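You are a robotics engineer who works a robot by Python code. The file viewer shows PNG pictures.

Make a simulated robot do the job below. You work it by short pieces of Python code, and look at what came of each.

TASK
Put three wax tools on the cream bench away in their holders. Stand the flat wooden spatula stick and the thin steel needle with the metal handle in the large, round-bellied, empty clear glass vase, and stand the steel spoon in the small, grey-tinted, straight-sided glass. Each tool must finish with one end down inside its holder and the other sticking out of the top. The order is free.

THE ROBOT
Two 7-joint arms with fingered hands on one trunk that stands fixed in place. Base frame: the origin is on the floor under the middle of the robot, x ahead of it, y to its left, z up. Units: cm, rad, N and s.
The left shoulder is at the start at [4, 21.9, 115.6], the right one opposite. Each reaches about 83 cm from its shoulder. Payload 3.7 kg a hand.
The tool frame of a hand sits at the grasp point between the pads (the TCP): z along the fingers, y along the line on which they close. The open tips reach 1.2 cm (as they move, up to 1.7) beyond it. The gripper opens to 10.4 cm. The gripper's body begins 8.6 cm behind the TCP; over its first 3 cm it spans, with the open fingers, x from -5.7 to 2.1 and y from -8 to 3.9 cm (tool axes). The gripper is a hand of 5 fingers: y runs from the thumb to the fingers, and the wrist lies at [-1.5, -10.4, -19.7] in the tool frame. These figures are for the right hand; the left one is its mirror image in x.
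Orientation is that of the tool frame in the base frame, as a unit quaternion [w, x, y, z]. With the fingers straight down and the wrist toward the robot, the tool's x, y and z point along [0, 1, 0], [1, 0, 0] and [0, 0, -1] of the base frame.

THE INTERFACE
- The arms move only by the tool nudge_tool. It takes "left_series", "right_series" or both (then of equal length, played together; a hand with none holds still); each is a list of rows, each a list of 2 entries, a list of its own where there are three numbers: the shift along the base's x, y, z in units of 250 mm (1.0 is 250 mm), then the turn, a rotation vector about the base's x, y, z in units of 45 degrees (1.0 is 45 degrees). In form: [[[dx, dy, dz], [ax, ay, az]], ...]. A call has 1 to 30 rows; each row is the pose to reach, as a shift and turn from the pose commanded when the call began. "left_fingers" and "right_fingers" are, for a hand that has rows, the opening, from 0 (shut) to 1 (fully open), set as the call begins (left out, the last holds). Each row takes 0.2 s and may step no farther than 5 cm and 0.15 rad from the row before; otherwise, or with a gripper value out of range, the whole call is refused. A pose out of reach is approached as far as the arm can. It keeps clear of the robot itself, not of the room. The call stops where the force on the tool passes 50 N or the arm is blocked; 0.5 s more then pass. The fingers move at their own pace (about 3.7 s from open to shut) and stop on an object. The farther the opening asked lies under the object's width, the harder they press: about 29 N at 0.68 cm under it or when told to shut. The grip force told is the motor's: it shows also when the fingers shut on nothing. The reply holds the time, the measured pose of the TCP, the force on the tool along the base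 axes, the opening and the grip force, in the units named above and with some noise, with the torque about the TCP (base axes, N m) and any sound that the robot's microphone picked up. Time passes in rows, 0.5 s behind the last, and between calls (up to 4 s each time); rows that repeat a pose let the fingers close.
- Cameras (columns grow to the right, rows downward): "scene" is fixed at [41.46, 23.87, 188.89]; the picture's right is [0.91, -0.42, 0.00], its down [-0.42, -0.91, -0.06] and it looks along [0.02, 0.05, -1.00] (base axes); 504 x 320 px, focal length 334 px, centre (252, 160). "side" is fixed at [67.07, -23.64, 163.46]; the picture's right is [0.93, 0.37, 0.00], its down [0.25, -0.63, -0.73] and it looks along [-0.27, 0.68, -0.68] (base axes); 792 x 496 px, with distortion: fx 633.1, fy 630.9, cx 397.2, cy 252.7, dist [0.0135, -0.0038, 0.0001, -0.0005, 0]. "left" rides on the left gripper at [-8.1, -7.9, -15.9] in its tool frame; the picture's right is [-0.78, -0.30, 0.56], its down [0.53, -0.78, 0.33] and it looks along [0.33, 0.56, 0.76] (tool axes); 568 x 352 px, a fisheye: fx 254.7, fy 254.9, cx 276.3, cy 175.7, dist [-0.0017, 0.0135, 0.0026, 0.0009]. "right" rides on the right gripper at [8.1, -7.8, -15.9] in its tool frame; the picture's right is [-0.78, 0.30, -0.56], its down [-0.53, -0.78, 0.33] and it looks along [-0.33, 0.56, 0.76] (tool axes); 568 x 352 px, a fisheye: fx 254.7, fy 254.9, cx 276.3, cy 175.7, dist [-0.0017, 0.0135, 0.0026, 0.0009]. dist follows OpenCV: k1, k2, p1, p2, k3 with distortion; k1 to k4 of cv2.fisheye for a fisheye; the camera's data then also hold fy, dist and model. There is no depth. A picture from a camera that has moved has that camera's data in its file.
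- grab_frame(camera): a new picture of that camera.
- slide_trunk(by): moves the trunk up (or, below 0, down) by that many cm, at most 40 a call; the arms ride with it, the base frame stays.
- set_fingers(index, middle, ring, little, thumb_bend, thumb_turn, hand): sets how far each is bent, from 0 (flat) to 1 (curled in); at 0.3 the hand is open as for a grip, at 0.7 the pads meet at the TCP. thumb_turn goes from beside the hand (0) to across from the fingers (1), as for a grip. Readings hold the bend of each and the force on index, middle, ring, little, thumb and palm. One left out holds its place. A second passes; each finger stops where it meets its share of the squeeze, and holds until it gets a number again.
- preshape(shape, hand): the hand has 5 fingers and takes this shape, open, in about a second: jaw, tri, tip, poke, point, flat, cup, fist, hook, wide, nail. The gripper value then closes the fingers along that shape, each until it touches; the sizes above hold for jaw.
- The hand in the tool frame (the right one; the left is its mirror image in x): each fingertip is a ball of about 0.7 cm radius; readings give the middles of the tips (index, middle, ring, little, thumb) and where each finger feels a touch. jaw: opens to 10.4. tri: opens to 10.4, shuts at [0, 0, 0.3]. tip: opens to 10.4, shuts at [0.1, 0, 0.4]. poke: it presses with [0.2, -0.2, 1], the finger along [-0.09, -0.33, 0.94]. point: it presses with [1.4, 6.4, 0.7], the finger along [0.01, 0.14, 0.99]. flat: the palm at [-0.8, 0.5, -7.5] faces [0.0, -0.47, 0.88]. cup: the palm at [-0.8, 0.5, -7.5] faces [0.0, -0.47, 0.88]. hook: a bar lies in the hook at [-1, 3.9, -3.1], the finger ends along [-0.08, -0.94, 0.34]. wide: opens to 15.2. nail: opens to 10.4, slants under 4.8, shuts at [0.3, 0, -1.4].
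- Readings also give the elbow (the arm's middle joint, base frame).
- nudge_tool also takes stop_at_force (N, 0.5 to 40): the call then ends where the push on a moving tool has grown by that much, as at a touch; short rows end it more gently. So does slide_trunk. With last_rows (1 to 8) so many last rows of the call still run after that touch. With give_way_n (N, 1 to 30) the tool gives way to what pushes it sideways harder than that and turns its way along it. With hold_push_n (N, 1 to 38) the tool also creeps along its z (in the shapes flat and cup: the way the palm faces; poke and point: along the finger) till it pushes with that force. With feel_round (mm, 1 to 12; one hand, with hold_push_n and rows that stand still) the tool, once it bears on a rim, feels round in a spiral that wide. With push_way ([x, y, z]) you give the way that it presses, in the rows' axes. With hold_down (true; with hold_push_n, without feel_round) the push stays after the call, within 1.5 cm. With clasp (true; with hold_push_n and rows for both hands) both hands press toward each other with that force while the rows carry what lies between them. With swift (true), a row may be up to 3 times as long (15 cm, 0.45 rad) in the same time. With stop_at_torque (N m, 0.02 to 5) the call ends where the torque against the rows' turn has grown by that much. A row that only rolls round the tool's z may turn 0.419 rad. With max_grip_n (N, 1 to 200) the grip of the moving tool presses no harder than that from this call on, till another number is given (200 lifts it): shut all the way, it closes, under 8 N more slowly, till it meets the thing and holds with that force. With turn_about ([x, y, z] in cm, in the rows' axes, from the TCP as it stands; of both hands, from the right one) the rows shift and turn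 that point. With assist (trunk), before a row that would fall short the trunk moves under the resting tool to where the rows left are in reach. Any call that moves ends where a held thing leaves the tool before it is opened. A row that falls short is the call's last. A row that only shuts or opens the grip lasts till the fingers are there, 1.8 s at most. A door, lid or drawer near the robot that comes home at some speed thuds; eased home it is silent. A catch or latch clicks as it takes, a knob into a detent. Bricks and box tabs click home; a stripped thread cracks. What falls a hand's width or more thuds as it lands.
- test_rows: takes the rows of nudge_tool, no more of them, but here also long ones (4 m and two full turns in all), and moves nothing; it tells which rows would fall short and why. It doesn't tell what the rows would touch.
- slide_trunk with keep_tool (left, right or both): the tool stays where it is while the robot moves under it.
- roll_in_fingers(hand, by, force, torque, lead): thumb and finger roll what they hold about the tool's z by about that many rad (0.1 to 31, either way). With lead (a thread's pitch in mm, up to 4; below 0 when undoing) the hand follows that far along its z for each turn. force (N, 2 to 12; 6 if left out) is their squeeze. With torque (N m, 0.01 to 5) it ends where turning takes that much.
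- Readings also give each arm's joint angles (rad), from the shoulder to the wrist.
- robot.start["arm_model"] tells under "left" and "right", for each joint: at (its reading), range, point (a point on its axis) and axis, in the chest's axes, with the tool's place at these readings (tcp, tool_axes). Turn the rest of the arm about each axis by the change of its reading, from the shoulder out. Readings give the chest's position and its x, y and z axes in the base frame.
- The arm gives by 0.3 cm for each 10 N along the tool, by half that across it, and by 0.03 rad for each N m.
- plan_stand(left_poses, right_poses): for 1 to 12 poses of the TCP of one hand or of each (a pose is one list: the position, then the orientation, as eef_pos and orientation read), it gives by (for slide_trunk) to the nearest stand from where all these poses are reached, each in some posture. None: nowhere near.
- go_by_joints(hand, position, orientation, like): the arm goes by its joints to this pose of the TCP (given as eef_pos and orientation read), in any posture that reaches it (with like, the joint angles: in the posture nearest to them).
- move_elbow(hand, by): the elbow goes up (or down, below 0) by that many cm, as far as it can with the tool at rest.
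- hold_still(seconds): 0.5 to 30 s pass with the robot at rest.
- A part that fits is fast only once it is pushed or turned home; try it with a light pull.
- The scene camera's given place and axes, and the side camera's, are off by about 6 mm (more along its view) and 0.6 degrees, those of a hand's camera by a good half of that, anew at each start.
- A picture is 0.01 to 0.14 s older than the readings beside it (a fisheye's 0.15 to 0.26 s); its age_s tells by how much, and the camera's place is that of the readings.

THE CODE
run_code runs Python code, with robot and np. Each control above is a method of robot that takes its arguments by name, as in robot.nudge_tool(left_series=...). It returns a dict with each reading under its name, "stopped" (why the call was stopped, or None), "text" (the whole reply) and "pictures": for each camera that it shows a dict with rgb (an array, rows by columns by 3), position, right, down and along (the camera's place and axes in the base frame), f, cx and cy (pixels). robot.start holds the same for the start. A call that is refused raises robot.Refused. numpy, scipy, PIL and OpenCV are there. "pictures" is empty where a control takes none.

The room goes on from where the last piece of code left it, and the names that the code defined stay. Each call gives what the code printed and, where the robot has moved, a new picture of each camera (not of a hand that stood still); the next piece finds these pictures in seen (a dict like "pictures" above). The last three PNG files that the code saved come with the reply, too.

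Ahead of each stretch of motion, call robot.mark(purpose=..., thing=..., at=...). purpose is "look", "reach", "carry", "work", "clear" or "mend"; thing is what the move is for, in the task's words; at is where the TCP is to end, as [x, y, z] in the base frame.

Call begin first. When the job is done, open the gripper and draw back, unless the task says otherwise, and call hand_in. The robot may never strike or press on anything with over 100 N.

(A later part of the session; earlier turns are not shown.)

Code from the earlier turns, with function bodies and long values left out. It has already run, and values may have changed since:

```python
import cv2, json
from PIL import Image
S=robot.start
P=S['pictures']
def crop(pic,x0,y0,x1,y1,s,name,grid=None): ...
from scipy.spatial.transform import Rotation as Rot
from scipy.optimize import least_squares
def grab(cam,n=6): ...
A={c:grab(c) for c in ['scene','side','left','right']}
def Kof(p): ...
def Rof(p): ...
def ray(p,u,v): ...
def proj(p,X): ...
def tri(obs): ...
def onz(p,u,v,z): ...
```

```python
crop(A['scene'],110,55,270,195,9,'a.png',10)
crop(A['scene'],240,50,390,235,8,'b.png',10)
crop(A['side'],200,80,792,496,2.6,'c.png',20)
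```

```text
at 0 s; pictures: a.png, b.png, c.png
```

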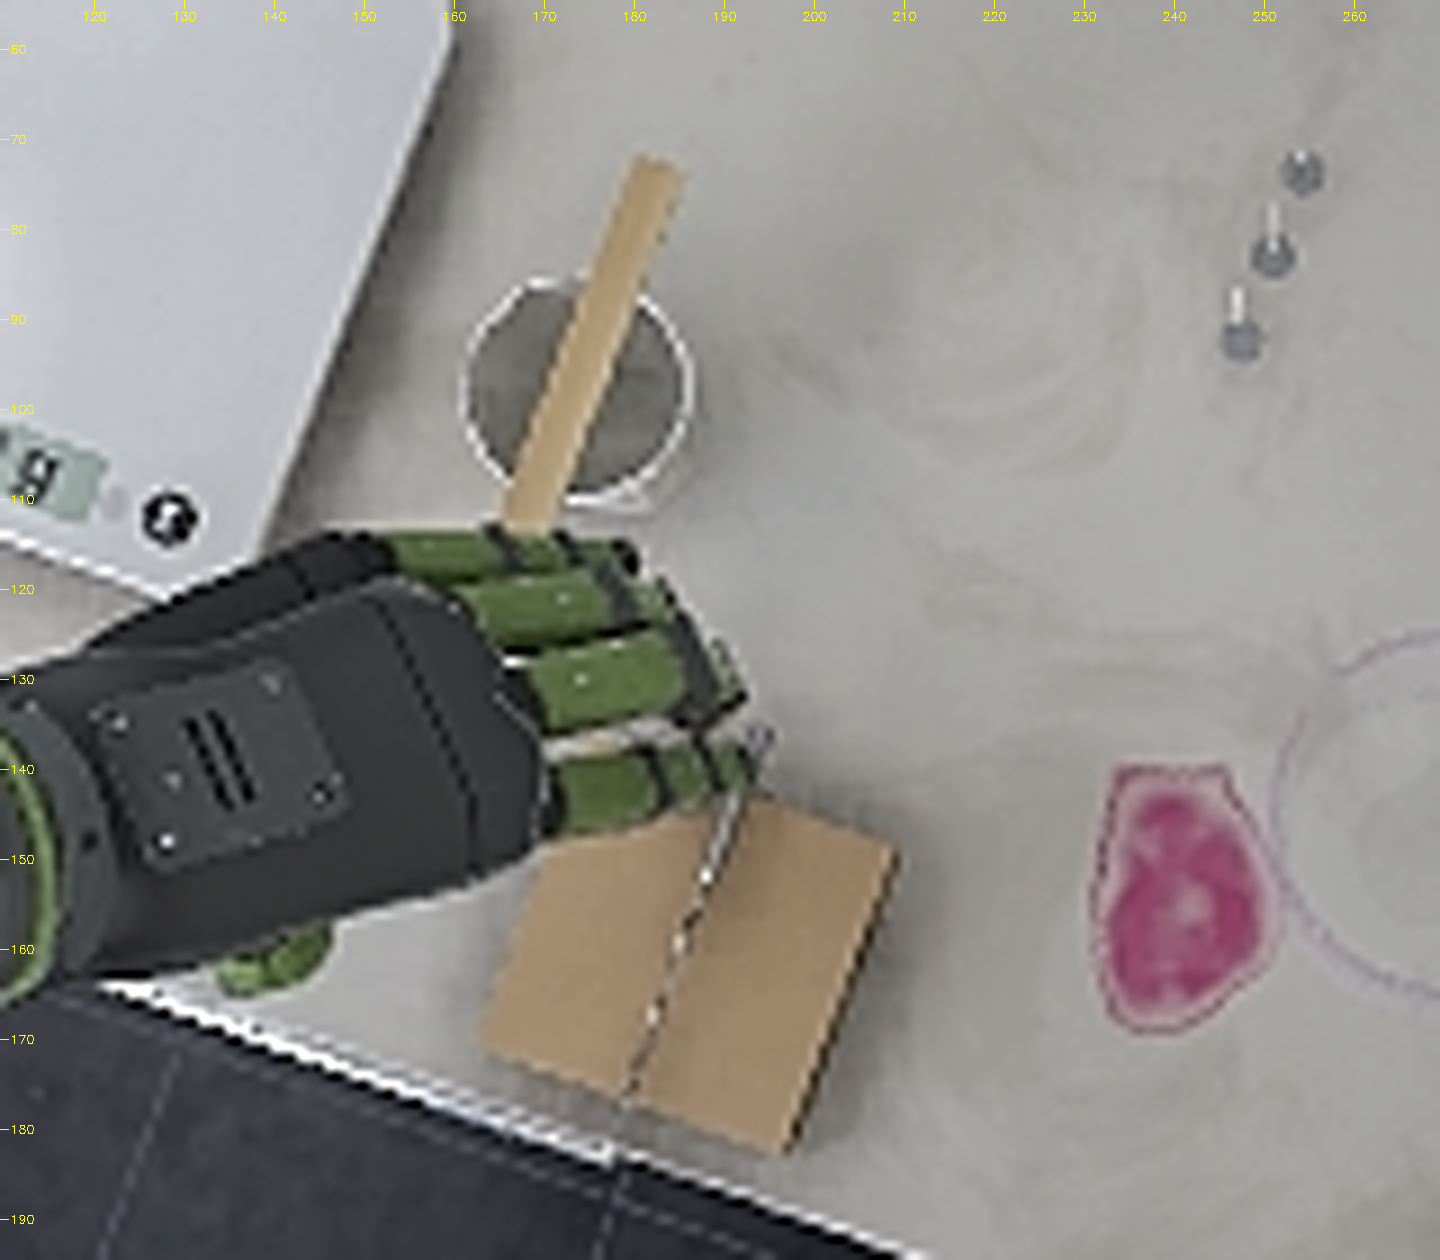

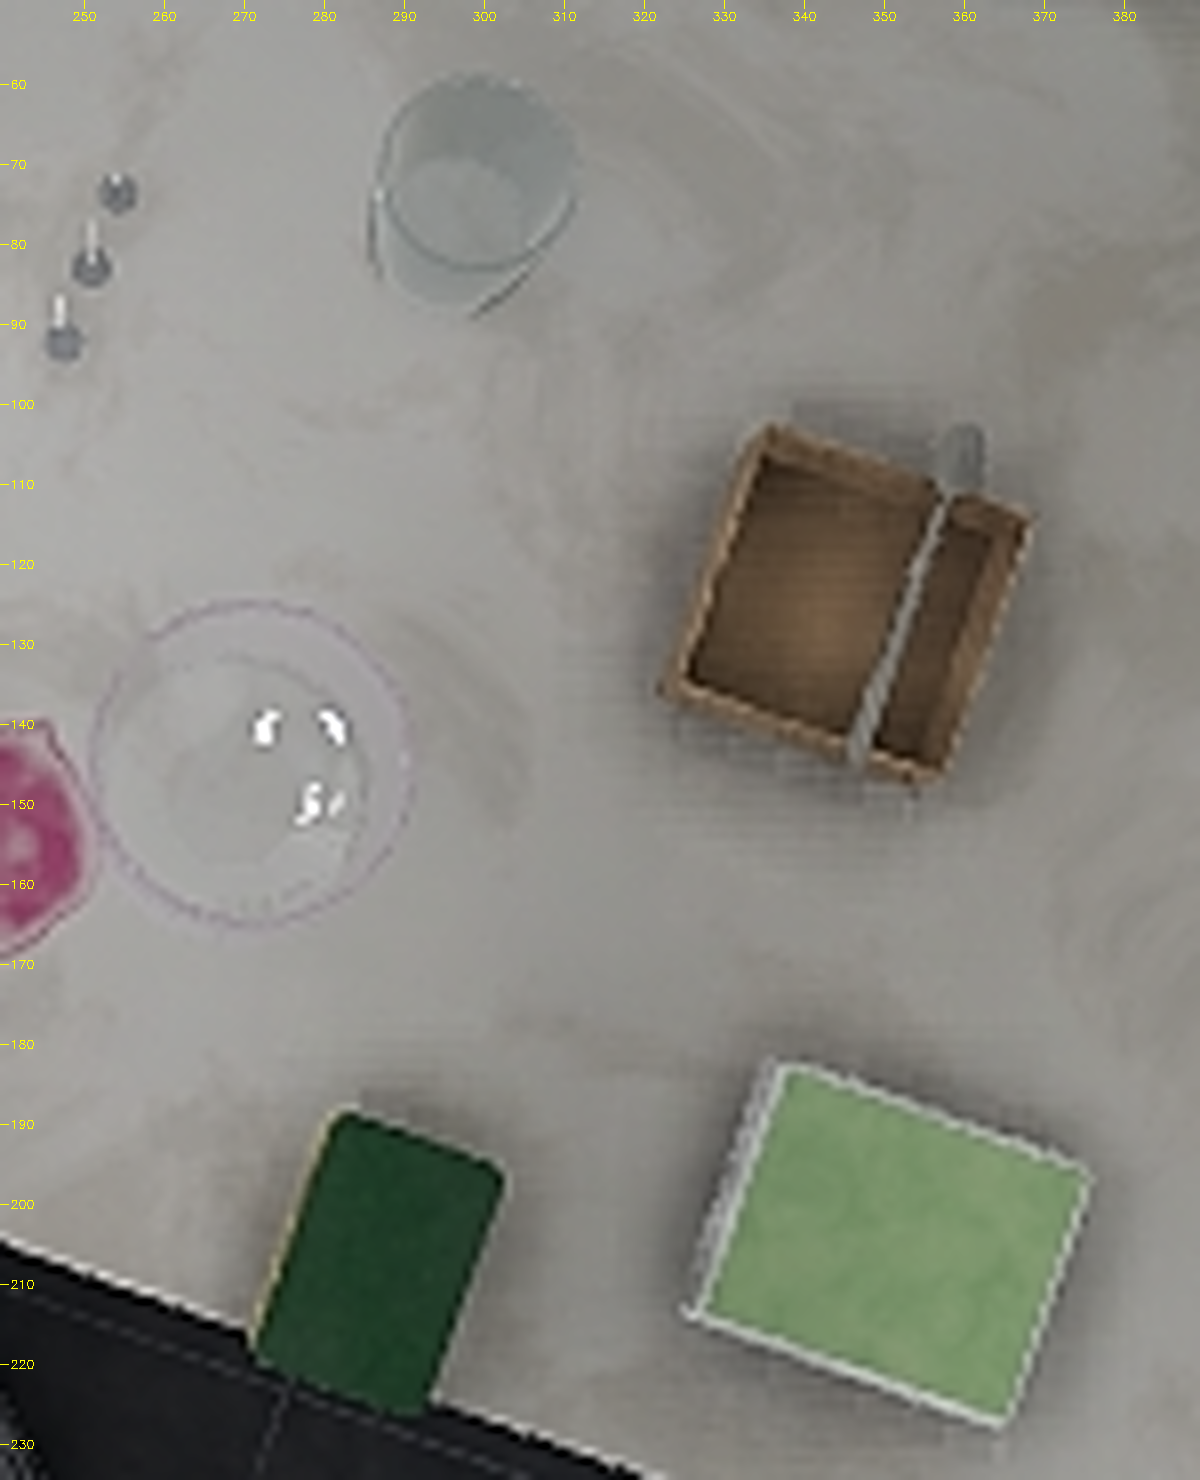

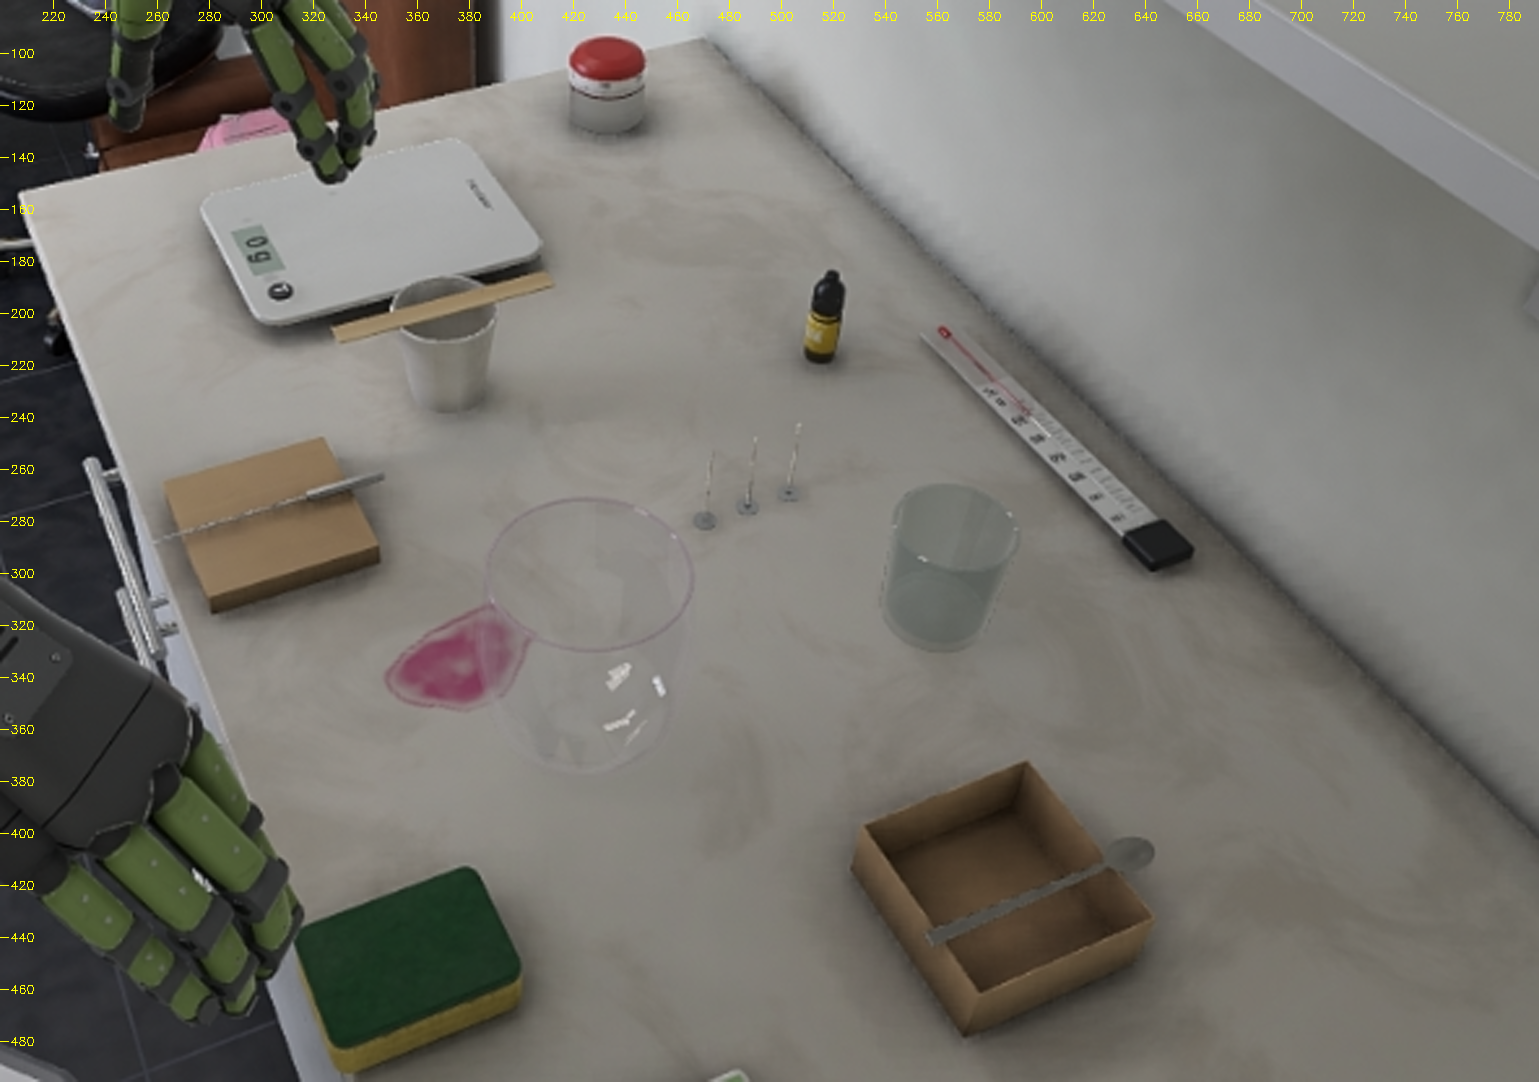

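```python
def C(x0,y0,s): return lambda X,Y:(x0+(X+.5)/s-.5,y0+(Y+.5)/s-.5)
sa,sb=C(110,55,9),C(240,50,8); db,dc=C(240,160,5),C(480,240,5); la,lb=C(220,0,6),C(220,170,6); rc=C(0,0,5)
OB={
'fFR':dict(scene=sa(787,1153),side=db(205,746),left=lb(1149,374)),
'fBR':dict(scene=sa(895,848),side=db(529,648),left=lb(808,279)),
'fFL':dict(scene=sa(480,1048),side=db(116,526),left=lb(1026,742)),
'fBL':dict(side=db(422,439),left=lb(689,612)),
'w1':dict(scene=sa(1241,342),side=db(1156,601),left=la(375,1051),right=rc(87,289)),
'w2':dict(scene=sa(1272,257),side=db(1238,574),left=la(315,1042),right=rc(98,231)),
'w3':dict(scene=sa(1303,174),side=db(1317,548),right=rc(110,180)),
'btn':dict(scene=sa(170,518),side=db(339,160),left=lb(442,1026)),
'stFarL':dict(scene=sa(638,154),side=db(850,121)),
'stFarR':dict(scene=sa(686,171),side=db(866,149)),
'nEnd':dict(scene=sa(763,730),side=db(539,516),left=lb(678,425)),
'st1':dict(scene=sa(1117,767),side=db(745,760),left=lb(735,88),right=rc(66,636)),
'st2':dict(scene=sa(1226,766),side=db(826,822),left=la(730,1008),right=rc(159,587)),
'st3':dict(scene=sa(1190,905),side=db(688,882),left=la(862,1010),right=rc(172,715)),
'oBL':dict(scene=sb(773,423),side=dc(576,662),left=la(442,460),right=rc(720,108)),
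'oBR':dict(scene=sb(1032,516),side=dc(820,964),left=la(507,297),right=rc(938,124)),
'oFR':dict(scene=sb(941,779),side=dc(484,1110),left=la(697,272),right=rc(975,281)),
'oFL':dict(scene=sb(680,685),side=dc(262,787),left=la(640,447),right=rc(735,273)),
'spEnd':dict(scene=sb(855,768),side=dc(388,1006),left=la(692,322),right=rc(905,290)),
'spTip':dict(scene=sb(971,424),side=dc(820,828),left=la(443,349),right=rc(867,81)),
'gBL':dict(scene=sb(787,1066),left=la(965,297),right=rc(992,537)),
'gBR':dict(scene=sb(1087,1176),left=la(997,122),right=rc(1247,532)),
'gFR':dict(scene=sb(1002,1415),left=la(1205,111),right=rc(1316,738)),
'gFL':dict(scene=sb(703,1308),left=la(1192,293),right=rc(1055,771)),
}
X0={}
for k,o in OB.items():
    X0[k],e=tri([(A[c],*uv) for c,uv in o.items()]); print(k,X0[k],e)
cams=['scene','side','left','right']
def adj(p,d):
    q=dict(p); R=Rof(p); 
    q['position']=np.array(p['position'])+R.T@d[:3]
    R2=Rot.from_rotvec(d[3:]).as_matrix()@R
    q['right'],q['down'],q['along']=R2
    return q
keys=list(OB)
def res(x):
    r=[];Q={}
    for i,c in enumerate(cams):
        d=x[6*i:6*i+6]; Q[c]=adj(A[c],d); k=1 if i<2 else 0.55
        r+=list(d[:3]/(np.array([.4,.4,.6])*k))+list(d[3:]/(0.007*k))
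    for j,k in enumerate(keys):
        X=x[24+3*j:27+3*j]
        for c,uv in OB[k].items(): r+=list((proj(Q[c],X)[0]-uv)/0.5)
    return np.array(r)
sol=least_squares(res,np.r_[np.zeros(24),np.concatenate([X0[k] for k in keys])],loss='soft_l1')
D={c:sol.x[6*i:6*i+6] for i,c in enumerate(cams)}
for c in cams: print(c,D[c][:3],np.degrees(D[c][3:]))
Q={c:adj(A[c],D[c]) for c in cams}
XX={k:sol.x[24+3*j:27+3*j] for j,k in enumerate(keys)}
for k in keys: print(k,XX[k],[np.round(proj(Q[c],XX[k])[0]-uv,1).tolist() for c,uv in OB[k].items()])
```

```text
fFR [26.69 29.34 91.91] [0.34, 0.12, 0.38]
fBR [34.03 36.73 91.91] [0.5, 0.11, 0.48]
fFL [19.28 36.58 92.  ] [0.39, 0.15, 0.38]
fBL [26.92 43.51 92.42] [0.14, 0.14]
w1 [51.42 47.27 90.65] [0.73, 0.05, 0.66, 0.62]
w2 [53.53 49.5  90.55] [0.68, 0.03, 0.69, 0.65]
w3 [55.68 51.85 90.6 ] [0.52, 0.23, 0.56]
btn [17.3  56.3  92.24] [0.58, 0.1, 0.64]
stFarL [35.93 59.59 96.99] [0.06, 0.06]
stFarR [37.   58.5  96.85] [0.0, 0.0]
nEnd [31.88 42.02 92.18] [0.53, 0.13, 0.46]
st1 [41.71 36.31 90.44] [0.54, 0.17, 0.53, 0.62]
st2 [44.92 34.86 90.46] [0.49, 0.14, 0.53, 0.58]
st3 [42.01 31.14 90.61] [0.57, 0.2, 0.46, 0.53]
oBL [72.6  33.09 94.22] [0.68, 0.19, 0.87, 0.61]
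oBR [79.55 26.25 94.17] [0.61, 0.14, 0.79, 0.59]
oFR [72.53 19.3  94.26] [0.42, 0.1, 0.63, 0.48]
oFL [65.62 26.17 94.28] [0.49, 0.12, 0.71, 0.56]
spEnd [69.88 21.02 94.35] [0.34, 0.17, 0.6, 0.44]
spTip [79.05 30.1  94.34] [0.67, 0.18, 0.84, 0.64]
gBL [63.31 12.21 93.17] [0.5, 0.67, 0.48]
gBR [71.4   4.28 92.85] [0.37, 0.56, 0.43]
gFR [64.94 -2.09 92.75] [0.37, 0.47, 0.3]
gFL [56.89  5.84 93.15] [0.37, 0.48, 0.35]
scene [0.18 0.02 0.64] [ 0.15 -0.23 -0.4 ]
side [ 0.13  0.1  -0.04] [-0.06 -0.04 -0.43]
left [-0.23 -0.01 -0.18] [-0.18  0.43  0.05]
right [-0.02  0.17  0.03] [-0.    0.03  0.39]
fFR [27.   29.32 92.19] [[-0.6, 0.1], [-0.2, 0.2], [-0.5, -0.2]]
fBR [34.39 36.61 92.21] [[0.2, 0.1], [0.0, -0.0], [-0.0, 0.1]]
fFL [19.7  36.52 92.39] [[-0.3, -0.1], [-0.4, 0.2], [-0.3, -0.3]]
fBL [27.13 43.83 92.47] [[-0.0, 0.0], [-0.0, -0.0]]
w1 [51.6  47.15 90.66] [[0.3, 0.0], [-0.1, -0.0], [0.1, 0.3], [0.1, -0.2]]
w2 [53.7  49.39 90.57] [[0.1, -0.2], [-0.1, -0.0], [0.1, 0.1], [0.1, -0.1]]
w3 [55.77 51.54 90.48] [[-0.1, -0.3], [-0.2, 0.2], [0.1, -0.2]]
btn [17.92 55.82 93.01] [[0.2, 0.5], [0.2, -0.0], [-0.1, 0.3]]
stFarL [36.67 58.54 97.94] [[0.2, -0.2], [-0.2, 0.0]]
stFarR [37.7  57.46 97.78] [[0.0, -0.0], [-0.0, 0.0]]
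nEnd [32.3  41.89 92.49] [[0.4, -0.3], [-0.0, -0.2], [0.3, 0.1]]
st1 [41.86 36.2  90.49] [[-0.1, 0.2], [0.5, -0.2], [0.1, -0.1], [-0.1, 0.3]]
st2 [45.06 34.75 90.5 ] [[-0.2, 0.1], [0.4, -0.2], [0.2, -0.1], [0.0, 0.2]]
st3 [42.15 31.   90.68] [[0.2, 0.3], [0.5, -0.4], [0.5, 0.3], [0.1, 0.1]]
oBL [72.68 32.94 94.34] [[-0.2, 0.4], [0.0, 0.3], [-0.5, -0.2], [-0.3, -0.2]]
oBR [79.61 26.09 94.27] [[-0.1, 0.2], [0.2, -0.1], [0.0, -0.2], [-0.2, 0.1]]
oFR [72.65 19.18 94.3 ] [[-0.0, -0.3], [0.1, -0.2], [0.2, -0.0], [0.2, 0.3]]
oFL [65.78 26.07 94.33] [[0.1, -0.3], [-0.2, 0.1], [-0.3, -0.2], [-0.0, 0.2]]
spEnd [70.   20.94 94.41] [[-0.3, -0.7], [-0.1, 0.2], [0.1, -0.1], [0.1, -0.3]]
spTip [79.17 29.95 94.42] [[0.3, 0.1], [-0.1, 0.1], [-0.2, -0.1], [-0.3, 0.0]]
gBL [63.49 12.11 93.2 ] [[0.0, 0.3], [-0.5, -0.0], [-0.1, 0.2]]
gBR [71.52  4.21 92.96] [[-0.1, -0.3], [-0.0, -0.1], [0.1, 0.1]]
gFR [65.08 -2.19 92.79] [[-0.1, 0.0], [0.2, 0.2], [0.1, -0.2]]
gFL [57.09  5.71 93.1 ] [[0.0, 0.2], [0.1, 0.1], [-0.0, -0.2]]
at 0 s; pictures: none, as the robot has not moved
```

```python
def fitcircle(obs,x0):
    def f(x):
        r=[]
        for p,uv in obs:
            X=onz(p,*uv,x[2]); r.append(np.linalg.norm(X[:2]-x[:2])-x[3])
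        return r
    s=least_squares(f,x0); return s.x,np.round(s.fun,2)
vase=[(Q['scene'],sb(*a)) for a in [(92,760),(252,600),(414,765),(252,927),(150,638),(365,650),(140,880),(365,880)]]+\
 [(Q['side'],db(*a)) for a in [(735,700),(930,558),(1134,710),(940,852),(800,595),(1065,598),(1080,808),(800,810)]]+\
 [(Q['left'],la(*a)) for a in [(700,461),(497,640),(610,760),(822,570),(560,520)]]+\
 [(Q['right'],rc(*a)) for a in [(138,330),(350,155),(527,270),(320,453),(200,212)]]
print('vase',fitcircle(vase,[48,29,102,5]))
gl=[(Q['scene'],sb(*a)) for a in [(384,172),(480,76),(578,172),(480,268),(412,240),(548,240)]]+\
 [(Q['side'],dc(*a)) for a in [(320,200),(420,129),(560,228),(460,298),(375,274),(520,165)]]
print('glass',fitcircle(gl,[65,45,98,3.5]))
cup=[(Q['scene'],sa(*a)) for a in [(463,390),(690,385),(578,501),(540,284),(660,312),(660,465),(490,465)]]+\
 [(Q['side'],db(*a)) for a in [(553,192),(755,200),(655,257),(655,131),(590,244),(730,238),(585,148)]]
print('cup',fitcircle(cup,[32,53,98,3.5]))
for z in (97.8,):
    print('stick near',onz(Q['side'],*db(437,231),z),onz(Q['side'],*db(452,258),z))
print('needle',[onz(Q['side'],*db(*a),92.55) for a in [(539,516),(391,553),(95,642)]])
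print('needle L',[onz(Q['left'],*lb(*a),92.55) for a in [(678,425),(835,478),(1140,574)]])
print('spoon',[onz(Q['side'],*dc(*a),94.4) for a in [(380,994),(396,1019),(718,853),(729,868),(765,811),(785,872),(550,924),(560,944)]])
print('box bottom',[onz(Q['side'],*a,90.5) for a in [dc(236,872),dc(456,1194),db(208,780),db(531,683)]])
s3=C(200,80,2.6)
print('bench corners',[onz(Q['side'],*s3(*a),90.5) for a in [(19,193),(705,37),(1538,835)]])
s1=C(0,0,3)
print('bench front',[onz(Q['scene'],*s1(*a),90.5) for a in [(400,503),(1318,828)]])
print('shelf rays'); 
for z in (120,125,130,135,140):
    print(z,[onz(Q['scene'],*s1(*a),z)[:2].sum()/2**.5 for a in [(770,0),(1395,215),(830,0),(1418,200)]],[onz(Q['side'],*s3(*a),z)[:2].sum()/2**.5 for a in [(1165,0),(1538,250),(1245,0),(1538,190)]])
crop(A['side'],370,255,485,395,9,'a.png',10)
im=A['side']['rgb'][255:395,370:485].astype(float); im=np.clip((im-np.median(im,(0,1)))*6+128,0,255).astype(np.uint8)
Image.fromarray(cv2.resize(im,None,fx=8,fy=8,interpolation=cv2.INTER_CUBIC)).save('a.png')
im=A['right']['rgb'][15:150,10:125].astype(float); im=np.clip((im-np.median(im,(0,1)))*6+128,0,255).astype(np.uint8)
Image.fromarray(cv2.resize(im,None,fx=8,fy=8,interpolation=cv2.INTER_CUBIC)).save('b.png')
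crop(A['side'],250,235,360,325,12,'c.png',10)
```

```text
vase (array([ 49.98,  29.33, 103.29,   5.13]), array([ 0.02,  0.12,  0.01,  0.11,  0.07, -0.02,  0.07,  0.02, -0.03,  0.08,  0.05, -0.  , -0.01,  0.05,  0.01, -0.04, -0.05, -0.28, -0.02,  0.02, -0.15,
       -0.1 ,  0.1 ,  0.09, -0.13,  0.01]))
glass (array([66.3 , 44.82, 97.83,  3.36]), array([-0.07,  0.01,  0.02, -0.02, -0.03, -0.05,  0.06,  0.08, -0.  ,  0.04,  0.03, -0.05]))
cup (array([31.87, 52.78, 97.67,  3.45]), array([-0.  , -0.  , -0.02, -0.01,  0.01,  0.01,  0.04, -0.03, -0.06, -0.02, -0.02, -0.03,  0.09,  0.04]))
stick near [26.04 48.12 97.8 ] [27.13 47.03 97.8 ]
needle [array([32.34, 41.79, 92.55]), array([28.66, 38.53, 92.55]), array([21.89, 31.67, 92.55])]
needle L [array([32.33, 41.92, 92.55]), array([28.69, 38.3 , 92.55]), array([22.27, 31.88, 92.55])]
spoon [array([69.76, 21.24, 94.4 ]), array([70.25, 20.71, 94.4 ]), array([76.88, 28.29, 94.4 ]), array([77.18, 27.94, 94.4 ]), array([77.83, 30.  , 94.4 ]), array([78.5 , 28.34, 94.4 ]), array([73.28, 24.69, 94.4 ]), array([73.6 , 24.22, 94.4 ])]
box bottom [array([65.66, 25.98, 90.5 ]), array([72.69, 19.03, 90.5 ]), array([26.82, 29.42, 90.5 ]), array([34.3 , 36.68, 90.5 ])]
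bench corners [array([-8.73, 62.47, 90.5 ]), array([ 34.17, 105.37,  90.5 ]), array([98.09, 40.94, 90.5 ])]
bench front [array([11.87, 41.38, 90.5 ]), array([ 78.81, -24.51,  90.5 ])]
shelf rays
120 [np.float64(81.94453728858586), np.float64(82.30918754429247), np.float64(83.3791044744505), np.float64(83.86211037483345)] [np.float64(95.94688586831018), np.float64(95.64522641785577), np.float64(99.8790277495358), np.float64(99.43946949878837)]
125 [np.float64(79.33102567700267), np.float64(79.66896017369437), np.float64(80.66049064333374), np.float64(81.10810956938863)] [np.float64(88.44290545051912), np.float64(88.175986896825), np.float64(91.92219848203469), np.float64(91.53326237419161)]
130 [np.float64(76.71751406541946), np.float64(77.02873280309628), np.float64(77.94187681221698), np.float64(78.35410876394383)] [np.float64(80.93892503272806), np.float64(80.70674737579424), np.float64(83.9653692145336), np.float64(83.62705524959485)]
135 [np.float64(74.10400245383626), np.float64(74.38850543249816), np.float64(75.2232629811002), np.float64(75.600107958499)] [np.float64(73.43494461493701), np.float64(73.23750785476346), np.float64(76.00853994703249), np.float64(75.72084812499808)]
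140 [np.float64(71.49049084225307), np.float64(71.74827806190007), np.float64(72.50464914998344), np.float64(72.84610715305418)] [np.float64(65.93096419714595), np.float64(65.76826833373268), np.float64(68.0517106795314), np.float64(67.81464100040132)]
at 0 s; pictures: a.png, b.png, c.png
```

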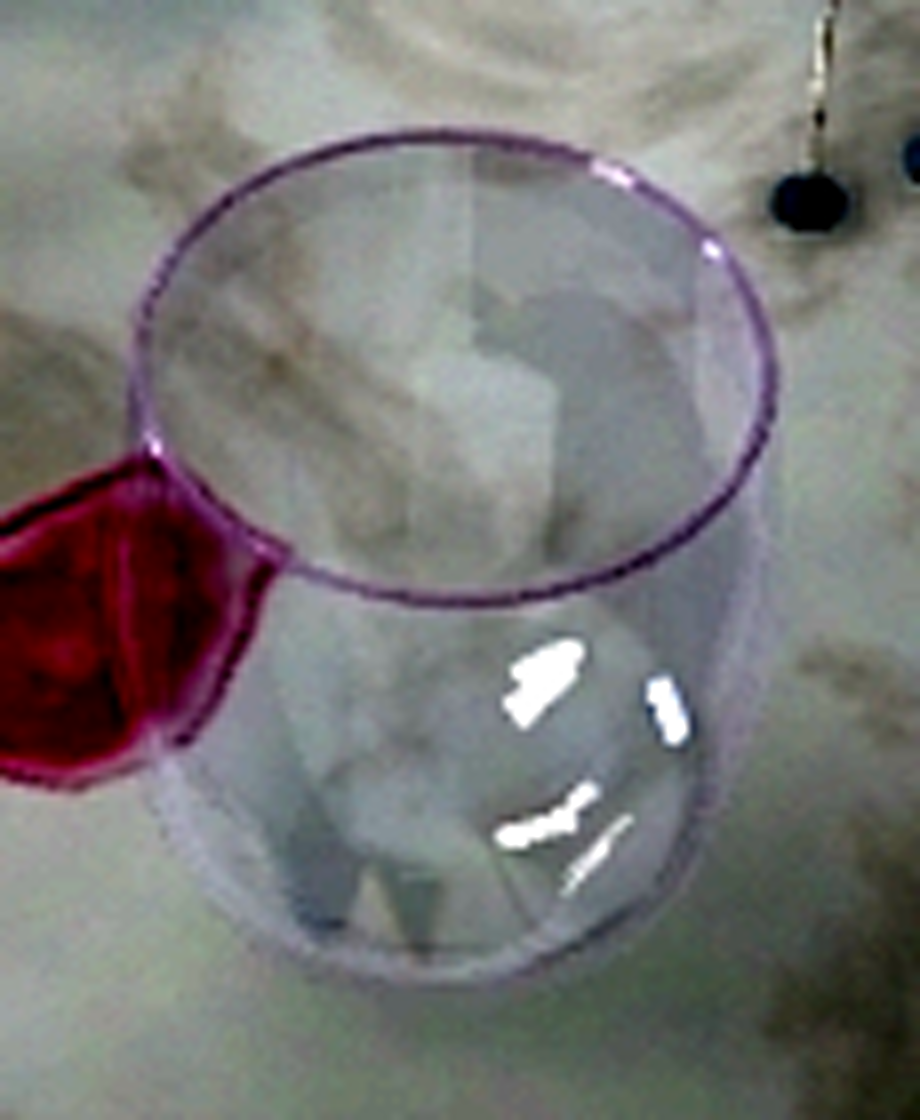

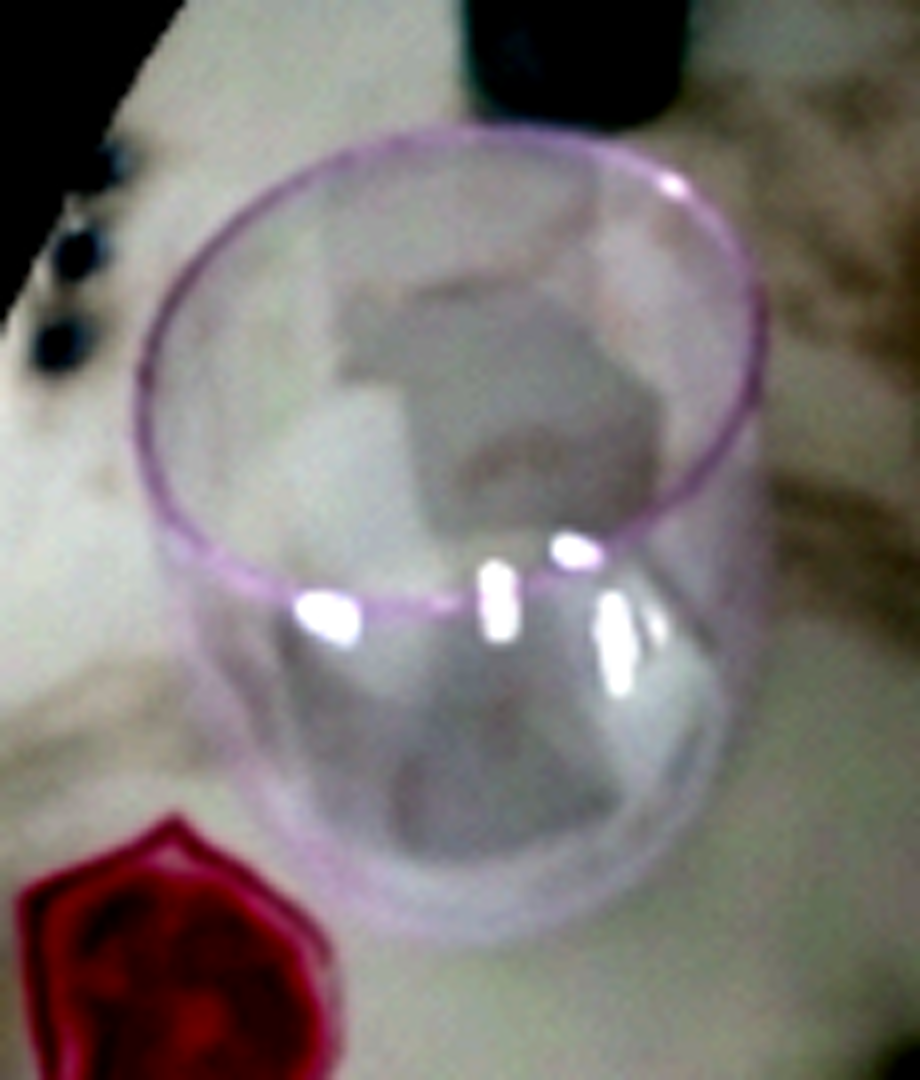

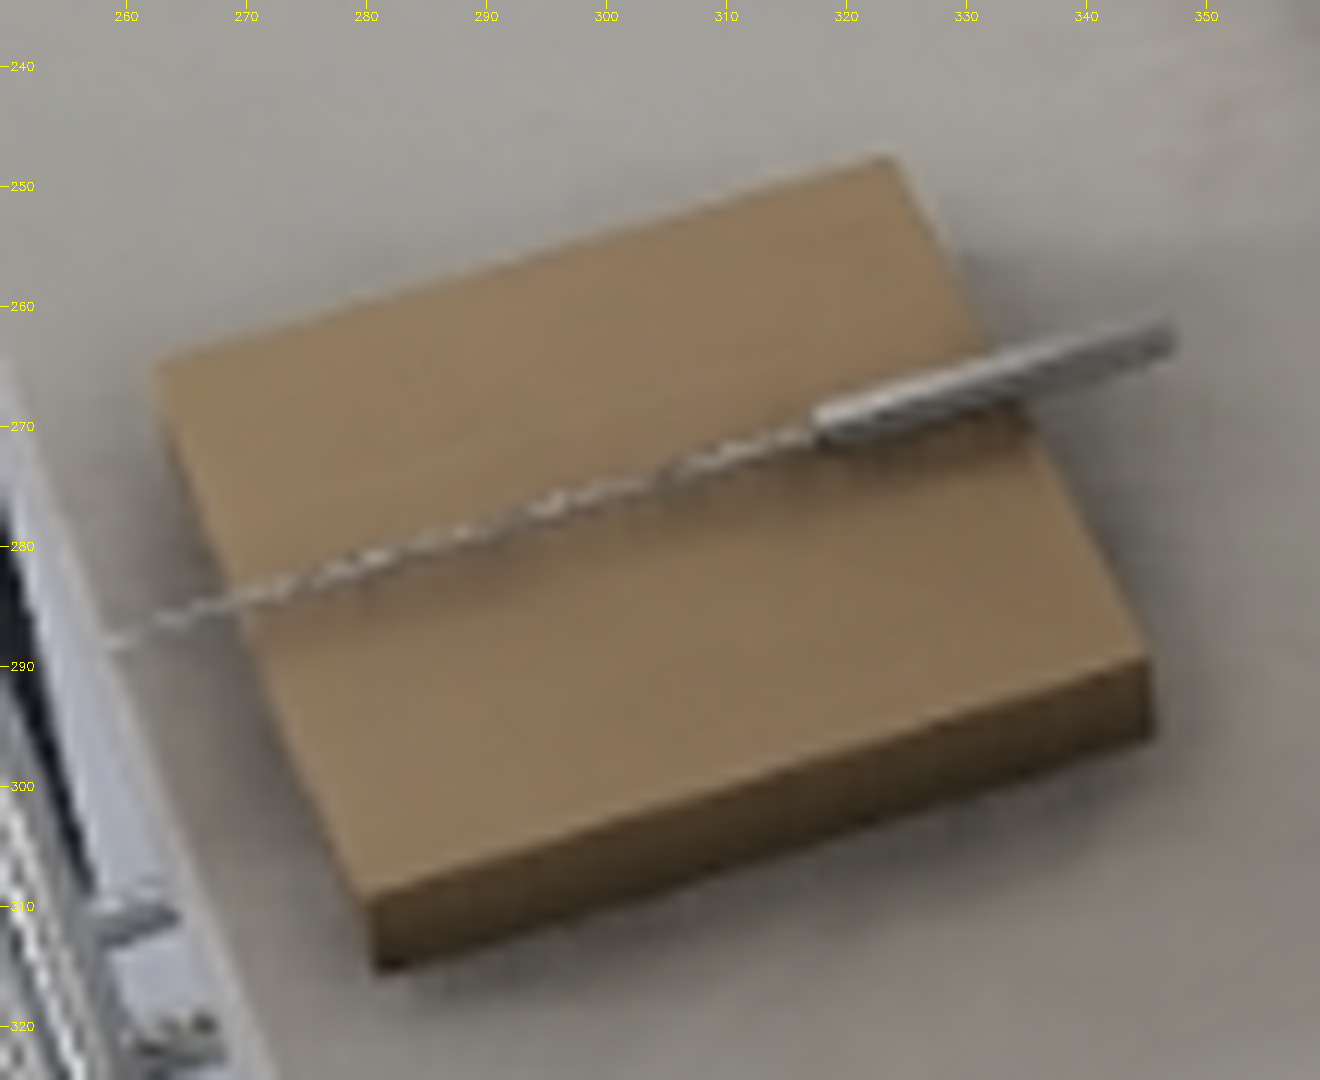

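```python
U=np.array([1,-1,0])/2**.5; W=np.array([1,1,0])/2**.5; Kz=np.array([0,0,1.])
VASE=np.array([49.98,29.33]); GL=np.array([66.3,44.82]); CUP=np.array([31.87,52.78])
def circ(c,z,r,n=60): 
    t=np.linspace(0,2*np.pi,n); return np.c_[c[0]+r*np.cos(t),c[1]+r*np.sin(t),np.full(n,z)]
def view(p,box,s,lines=(),pts=(),gain=1):
    x0,y0,x1,y1=box
    im=p['rgb'][y0:y1,x0:x1].astype(float)
    if gain!=1: im=(im-np.median(im,(0,1)))*gain+128
    im=np.ascontiguousarray(cv2.resize(np.clip(im,0,255).astype(np.uint8),None,fx=s,fy=s,interpolation=cv2.INTER_CUBIC))
    f=lambda X:((proj(p,X)-[x0,y0]+.5)*s-.5).round().astype(np.int32)
    for L in lines: cv2.polylines(im,[f(L)],False,(255,255,0),1,cv2.LINE_AA)
    for X in pts: cv2.drawMarker(im,tuple(int(a) for a in f(X)[0]),(255,0,0),cv2.MARKER_CROSS,11,1)
    return im
def save(im,n): Image.fromarray(im).save(n)
prof=[(103.3,5.13),(99,5.5),(95,5.1),(92,4.0),(90.5,2.8)]
L=[circ(VASE,z,r) for z,r in prof]
save(np.hstack([view(Q['side'],(370,255,485,395),7,L,gain=5),view(Q['left'],(280,45,395,185),7,L,gain=5)]),'a.png')
save(np.hstack([view(Q['scene'],(240,115,305,180),12,gain=6),view(Q['scene'],(240,115,305,180),12,L,gain=6)]),'b.png')

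AM=S['arm_model']['left']
def fk(q,chest=np.array([0,.24,115.49])):
    R=np.eye(3);t=np.zeros(3);pts=[];ax=[]
    for i in range(7):
        p=np.array(AM['point'][i]);a=np.array(AM['axis'][i]);a=a/np.linalg.norm(a)
        pts.append(R@p+t+chest);ax.append(R@a)
        Ri=Rot.from_rotvec(a*(q[i]-AM['at'][i])).as_matrix()
        t=R@(p-Ri@p)+t;R=R@Ri
    return R@np.array(AM['tcp'])+t+chest,R@np.array(AM['tool_axes']).T,np.array(pts),np.array(ax)
def q2R(q): return Rot.from_quat([q[1],q[2],q[3],q[0]])
def R2q(R): x=R.as_quat(); return [x[3],x[0],x[1],x[2]]
def rv(a,deg): return Rot.from_rotvec(np.array(a)*np.radians(deg))
R0=Rot.from_matrix(np.c_[W,U,-Kz])
def tilt(a): return rv(U,a)*R0     # a>0: fingers point away from the robot
print(tilt(30).as_matrix())
def rows_of(poses,p0,Rs): return [[list(map(float,(p-p0)/25)),list(map(float,(R*Rs.inv()).as_rotvec()/(np.pi/4)))] for p,R in poses]
p0=np.array(S['left_eef_pos']);Rs=q2R(S['left_orientation'])
B=lambda u,w,z:u*U+w*W+z*Kz
seq=[(B(-14.8,67,103),tilt(-15)),(B(-14.8,66.2,97.8),tilt(-15)),(B(-14.8,66,106),tilt(-15)),(B(14.6,60,121),tilt(64)),(B(14.6,60,104.5),tilt(64)),(B(10,56,113),tilt(50)),(B(-6.8,52,102),tilt(-15)),(B(-6.8,51.3,92.5),tilt(-15)),(B(-6.8,52,104),tilt(-15)),(B(17,59,121),rv(Kz,-35)*tilt(64)),(B(17,59,104),rv(Kz,-35)*tilt(64)),(B(20,59,114),tilt(50)),(B(34.7,64,104),tilt(28)),(B(34.7,66.8,94.4),tilt(28)),(B(34.7,66.8,104),tilt(28)),(B(17,78.6,113),rv(Kz,90)*tilt(-45)),(B(19.5,78.6,101),rv(Kz,90)*tilt(-42))]
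print(robot.test_rows(left_series=rows_of(seq,p0,Rs))['text'])
```

```text
[[ 0.61  0.71  0.35]
 [ 0.61 -0.71  0.35]
 [ 0.5  -0.   -0.87]]
every row is in reach
left fingertips at the last pose, as now bent (base frame): [[73.9, 45.4, 101.3], [73.1, 46.3, 100.1], [72.1, 47.4, 99.3], [70.2, 48.9, 99.7], [65.2, 37.4, 101.0]]
at 0 s; pictures: scene, side, a.png, b.png
```

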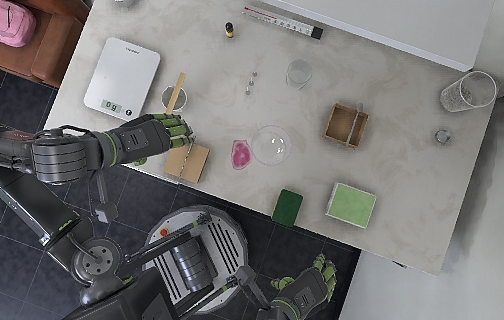

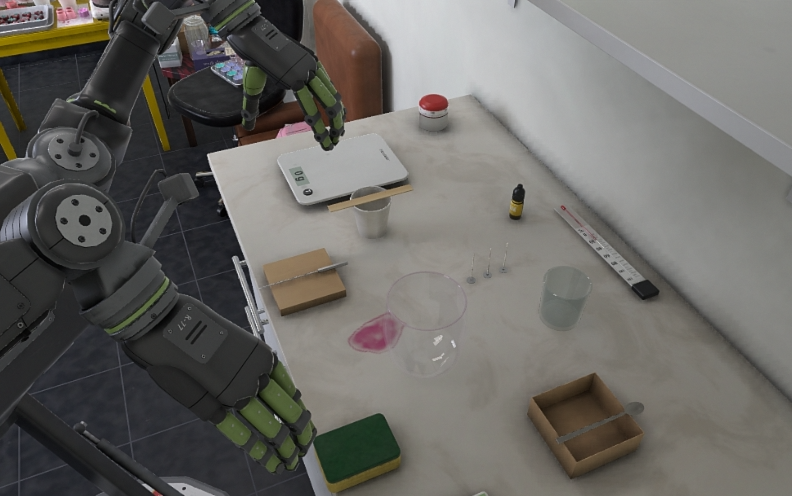

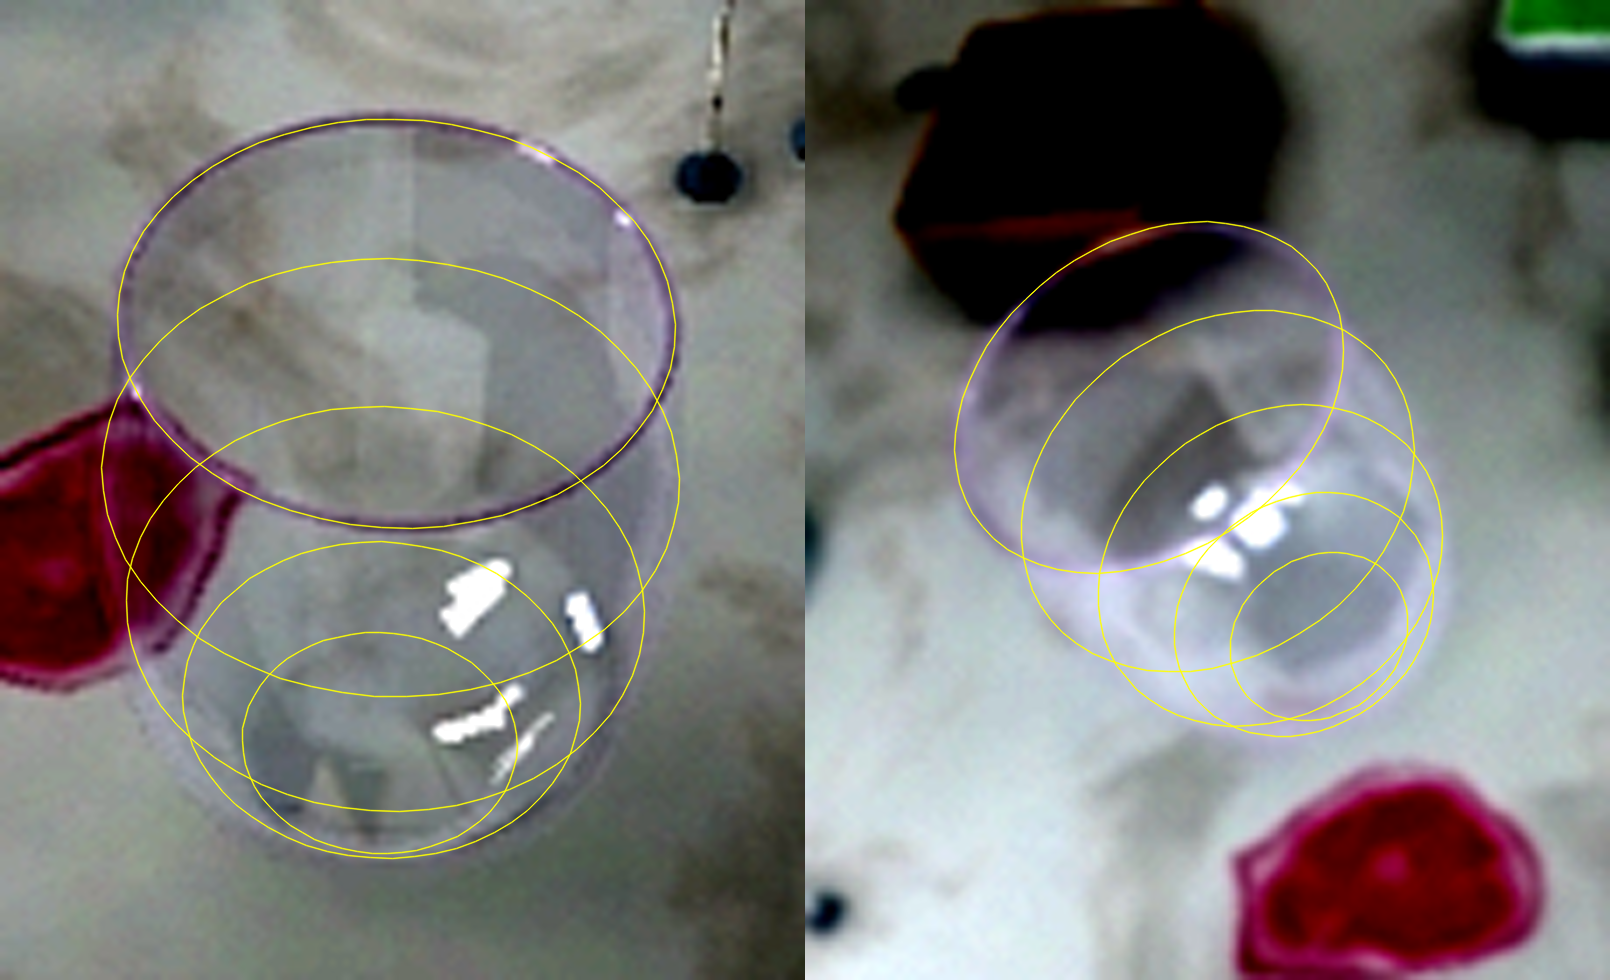

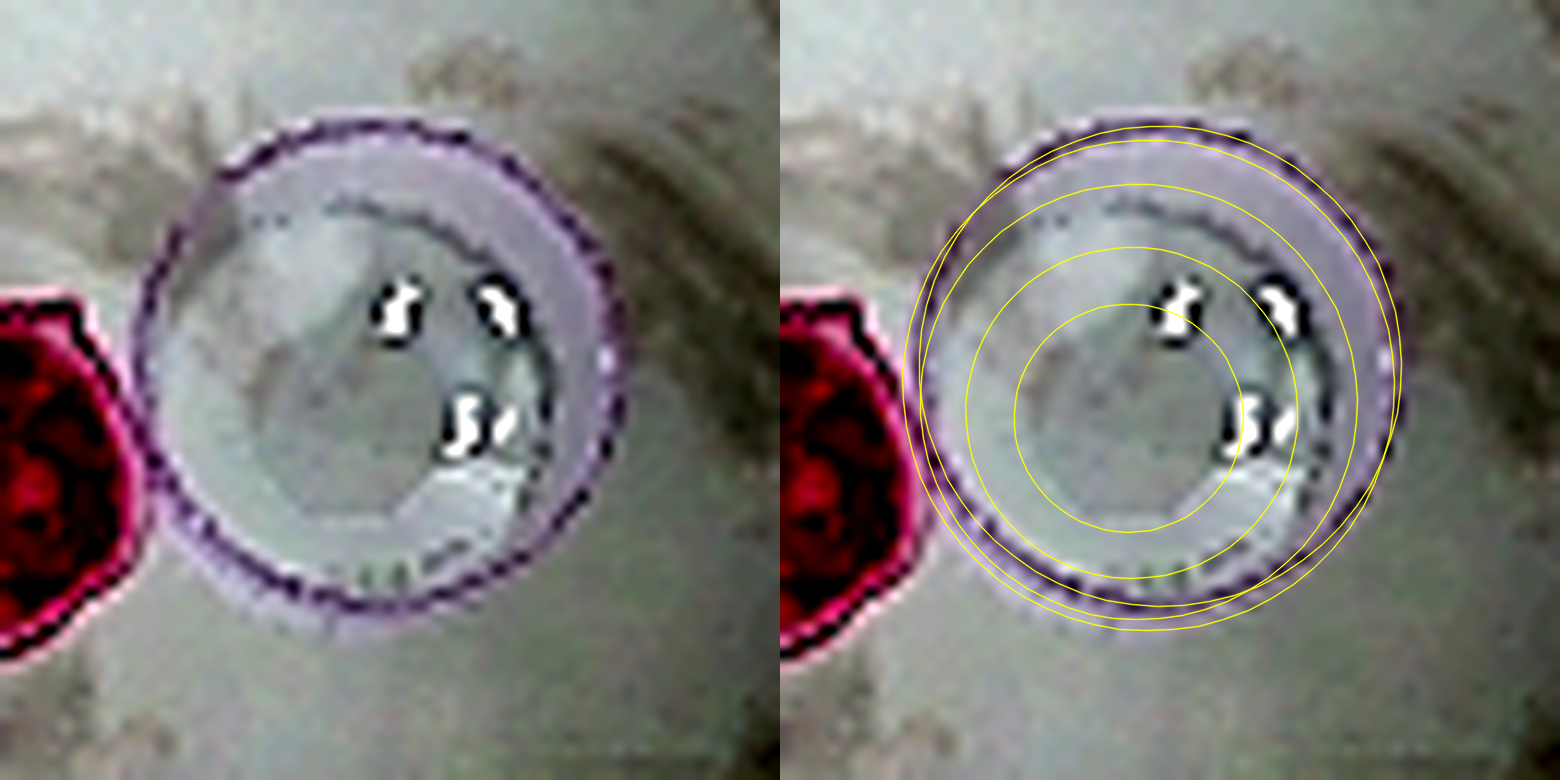

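```python
from scipy.interpolate import PchipInterpolator
from scipy.spatial.transform import RotationSpline
cmd=[np.array(S['left_eef_pos']),q2R(S['left_orientation'])]
last=S
def uwz(X): X=np.array(X); return np.stack([X@U,X@W,X@Kz],-1)
def path(way,vmax=4.0,wmax=0.135,nmin=2,start=None):
    st=start or cmd
    ps=np.array([st[0]]+[w[0] for w in way]); Rs_=[st[1]]+[w[1] for w in way]
    seg=[max(np.linalg.norm(ps[i+1]-ps[i])/vmax,(Rs_[i+1]*Rs_[i].inv()).magnitude()/wmax,1e-3) for i in range(len(way))]
    T=np.r_[0,np.cumsum(seg)]
    fp=PchipInterpolator(T,ps); fr=PchipInterpolator(T,np.array([(R*st[1].inv()).as_rotvec() for R in Rs_]))
    tt=np.linspace(0,T[-1],600); PP=fp(tt); RR=Rot.from_rotvec(fr(tt))
    ds=np.maximum(np.linalg.norm(np.diff(PP,axis=0),axis=1)/vmax,(RR[1:]*RR[:-1].inv()).magnitude()/wmax)+1e-9
    s=np.r_[0,np.cumsum(ds)]
    n=nmin
    while True:
        v=np.minimum(1,np.minimum(np.arange(n)+1,n-np.arange(n))/3.0)
        if v.sum()>=s[-1]: break
        n+=1
    t=np.interp(np.cumsum(v)/v.sum()*s[-1],s,tt)
    return [(fp(a),Rot.from_rotvec(fr(a))*st[1]) for a in t]
def show(r):
    print('t',r['time_s'],'stopped',r['stopped'])
    print('uwz',uwz(r['left_eef_pos']),'cmd',uwz(cmd[0]),'rot err deg',np.degrees((q2R(r['left_orientation'])*cmd[1].inv()).as_rotvec()))
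    for k in r:
        if k.startswith('left_') and k not in('left_orientation',) or k in('chest position','sound'): print(' ',k,r[k])
    ex=[k for k in r if k not in S]
    if ex: print('extra',{k:r[k] for k in ex})
def play(poses,fingers=None,**kw):
    global last
    if fingers is not None: kw['left_fingers']=float(fingers)
    r=robot.nudge_tool(left_series=rows_of(poses,*cmd),**kw)
    if r['stopped'] or 'hold_push_n' in kw: cmd[:]=[np.array(r['left_eef_pos']),q2R(r['left_orientation'])]
    else: cmd[:]=[np.array(poses[-1][0]),poses[-1][1]]
    last=r; show(r); return r
def mark(p,t,X): robot.mark(purpose=p,thing=t,at=[round(float(a),1) for a in X])
print(uwz([XX['stFarL'],XX['stFarR'],[26.04,48.12,97.8],[27.13,47.03,97.8]]))
Rg=tilt(-15); G=B(-14.8,66.1,97.9)
pre=G-4.0*Rg.as_matrix()[:,2]
mark('reach','flat wooden spatula stick',G)
r=robot.preshape(shape='tip',hand='left'); show(r)
pp=path([(B(-14,64.5,108),tilt(-11)),(pre,Rg)]); print(len(pp))
r=play(pp,fingers=0.36)
```

```text
[[-15.46  67.33  97.94]
 [-13.98  67.29  97.78]
 [-15.61  52.44  97.8 ]
 [-14.07  52.44  97.8 ]]
t 0.9 stopped None
uwz [ -6.6   45.86 118.52] cmd [ -6.58  45.83 118.54] rot err deg [-0.08 -0.08  0.  ]
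  left_eef_pos [27.76, 37.1, 118.52]
  left_force [-0.1, -0.2, 0.0]
  left_ft_torque [0.02, 0.01, 0.02]
  left_opening 10.31
  left_grasp_force 0.0
  left_shape tip
  left_bend [0.31, 0.9, 0.92, 0.92, 0.3, 0.97]
  left_finger forces [0.1, 0.0, 0.1, 0.0, 0.1, 0.0]
  left_fingertips [[-0.03, 5.78, 0.33], [0.92, -0.31, -4.33], [2.49, -0.82, -5.04], [3.58, -0.91, -5.5], [0.02, -5.89, 0.12]]
  left_joint angles [0.997, 1.932, -0.176, 2.208, 1.957, -1.52, 0.534]
  left_elbow [-4.13, 51.63, 123.17]
  chest position [-0.01, 0.24, 115.49]
11
t 4.1 stopped None
uwz [-15.06  66.99 101.97] cmd [-14.8   67.14 101.76] rot err deg [ 0.06 -0.17 -0.03]
  left_eef_pos [36.72, 58.02, 101.97]
  left_force [1.1, 0.1, 0.4]
  left_ft_torque [0.01, -0.01, -0.02]
  left_opening 3.63
  left_grasp_force 0.1
  left_shape tip
  left_bend [0.55, 0.93, 0.95, 0.96, 0.55, 1.0]
  left_finger forces [0.0, 0.1, 0.0, 0.1, 0.0, 0.1]
  left_fingertips [[0.03, 2.52, 0.43], [0.88, -0.36, -4.67], [2.48, -0.7, -5.52], [3.69, -0.8, -6.26], [0.19, -2.66, 0.28]]
  left_joint angles [1.061, 1.384, -0.632, 0.908, 1.939, -1.855, -1.063]
  left_elbow [10.71, 53.23, 113.56]
  chest position [0.13, 0.35, 115.51]
extra {"left joints allow a turn about the tool's z of": [0.175, -2.094]}
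at 4 s; pictures: scene, left, side
```

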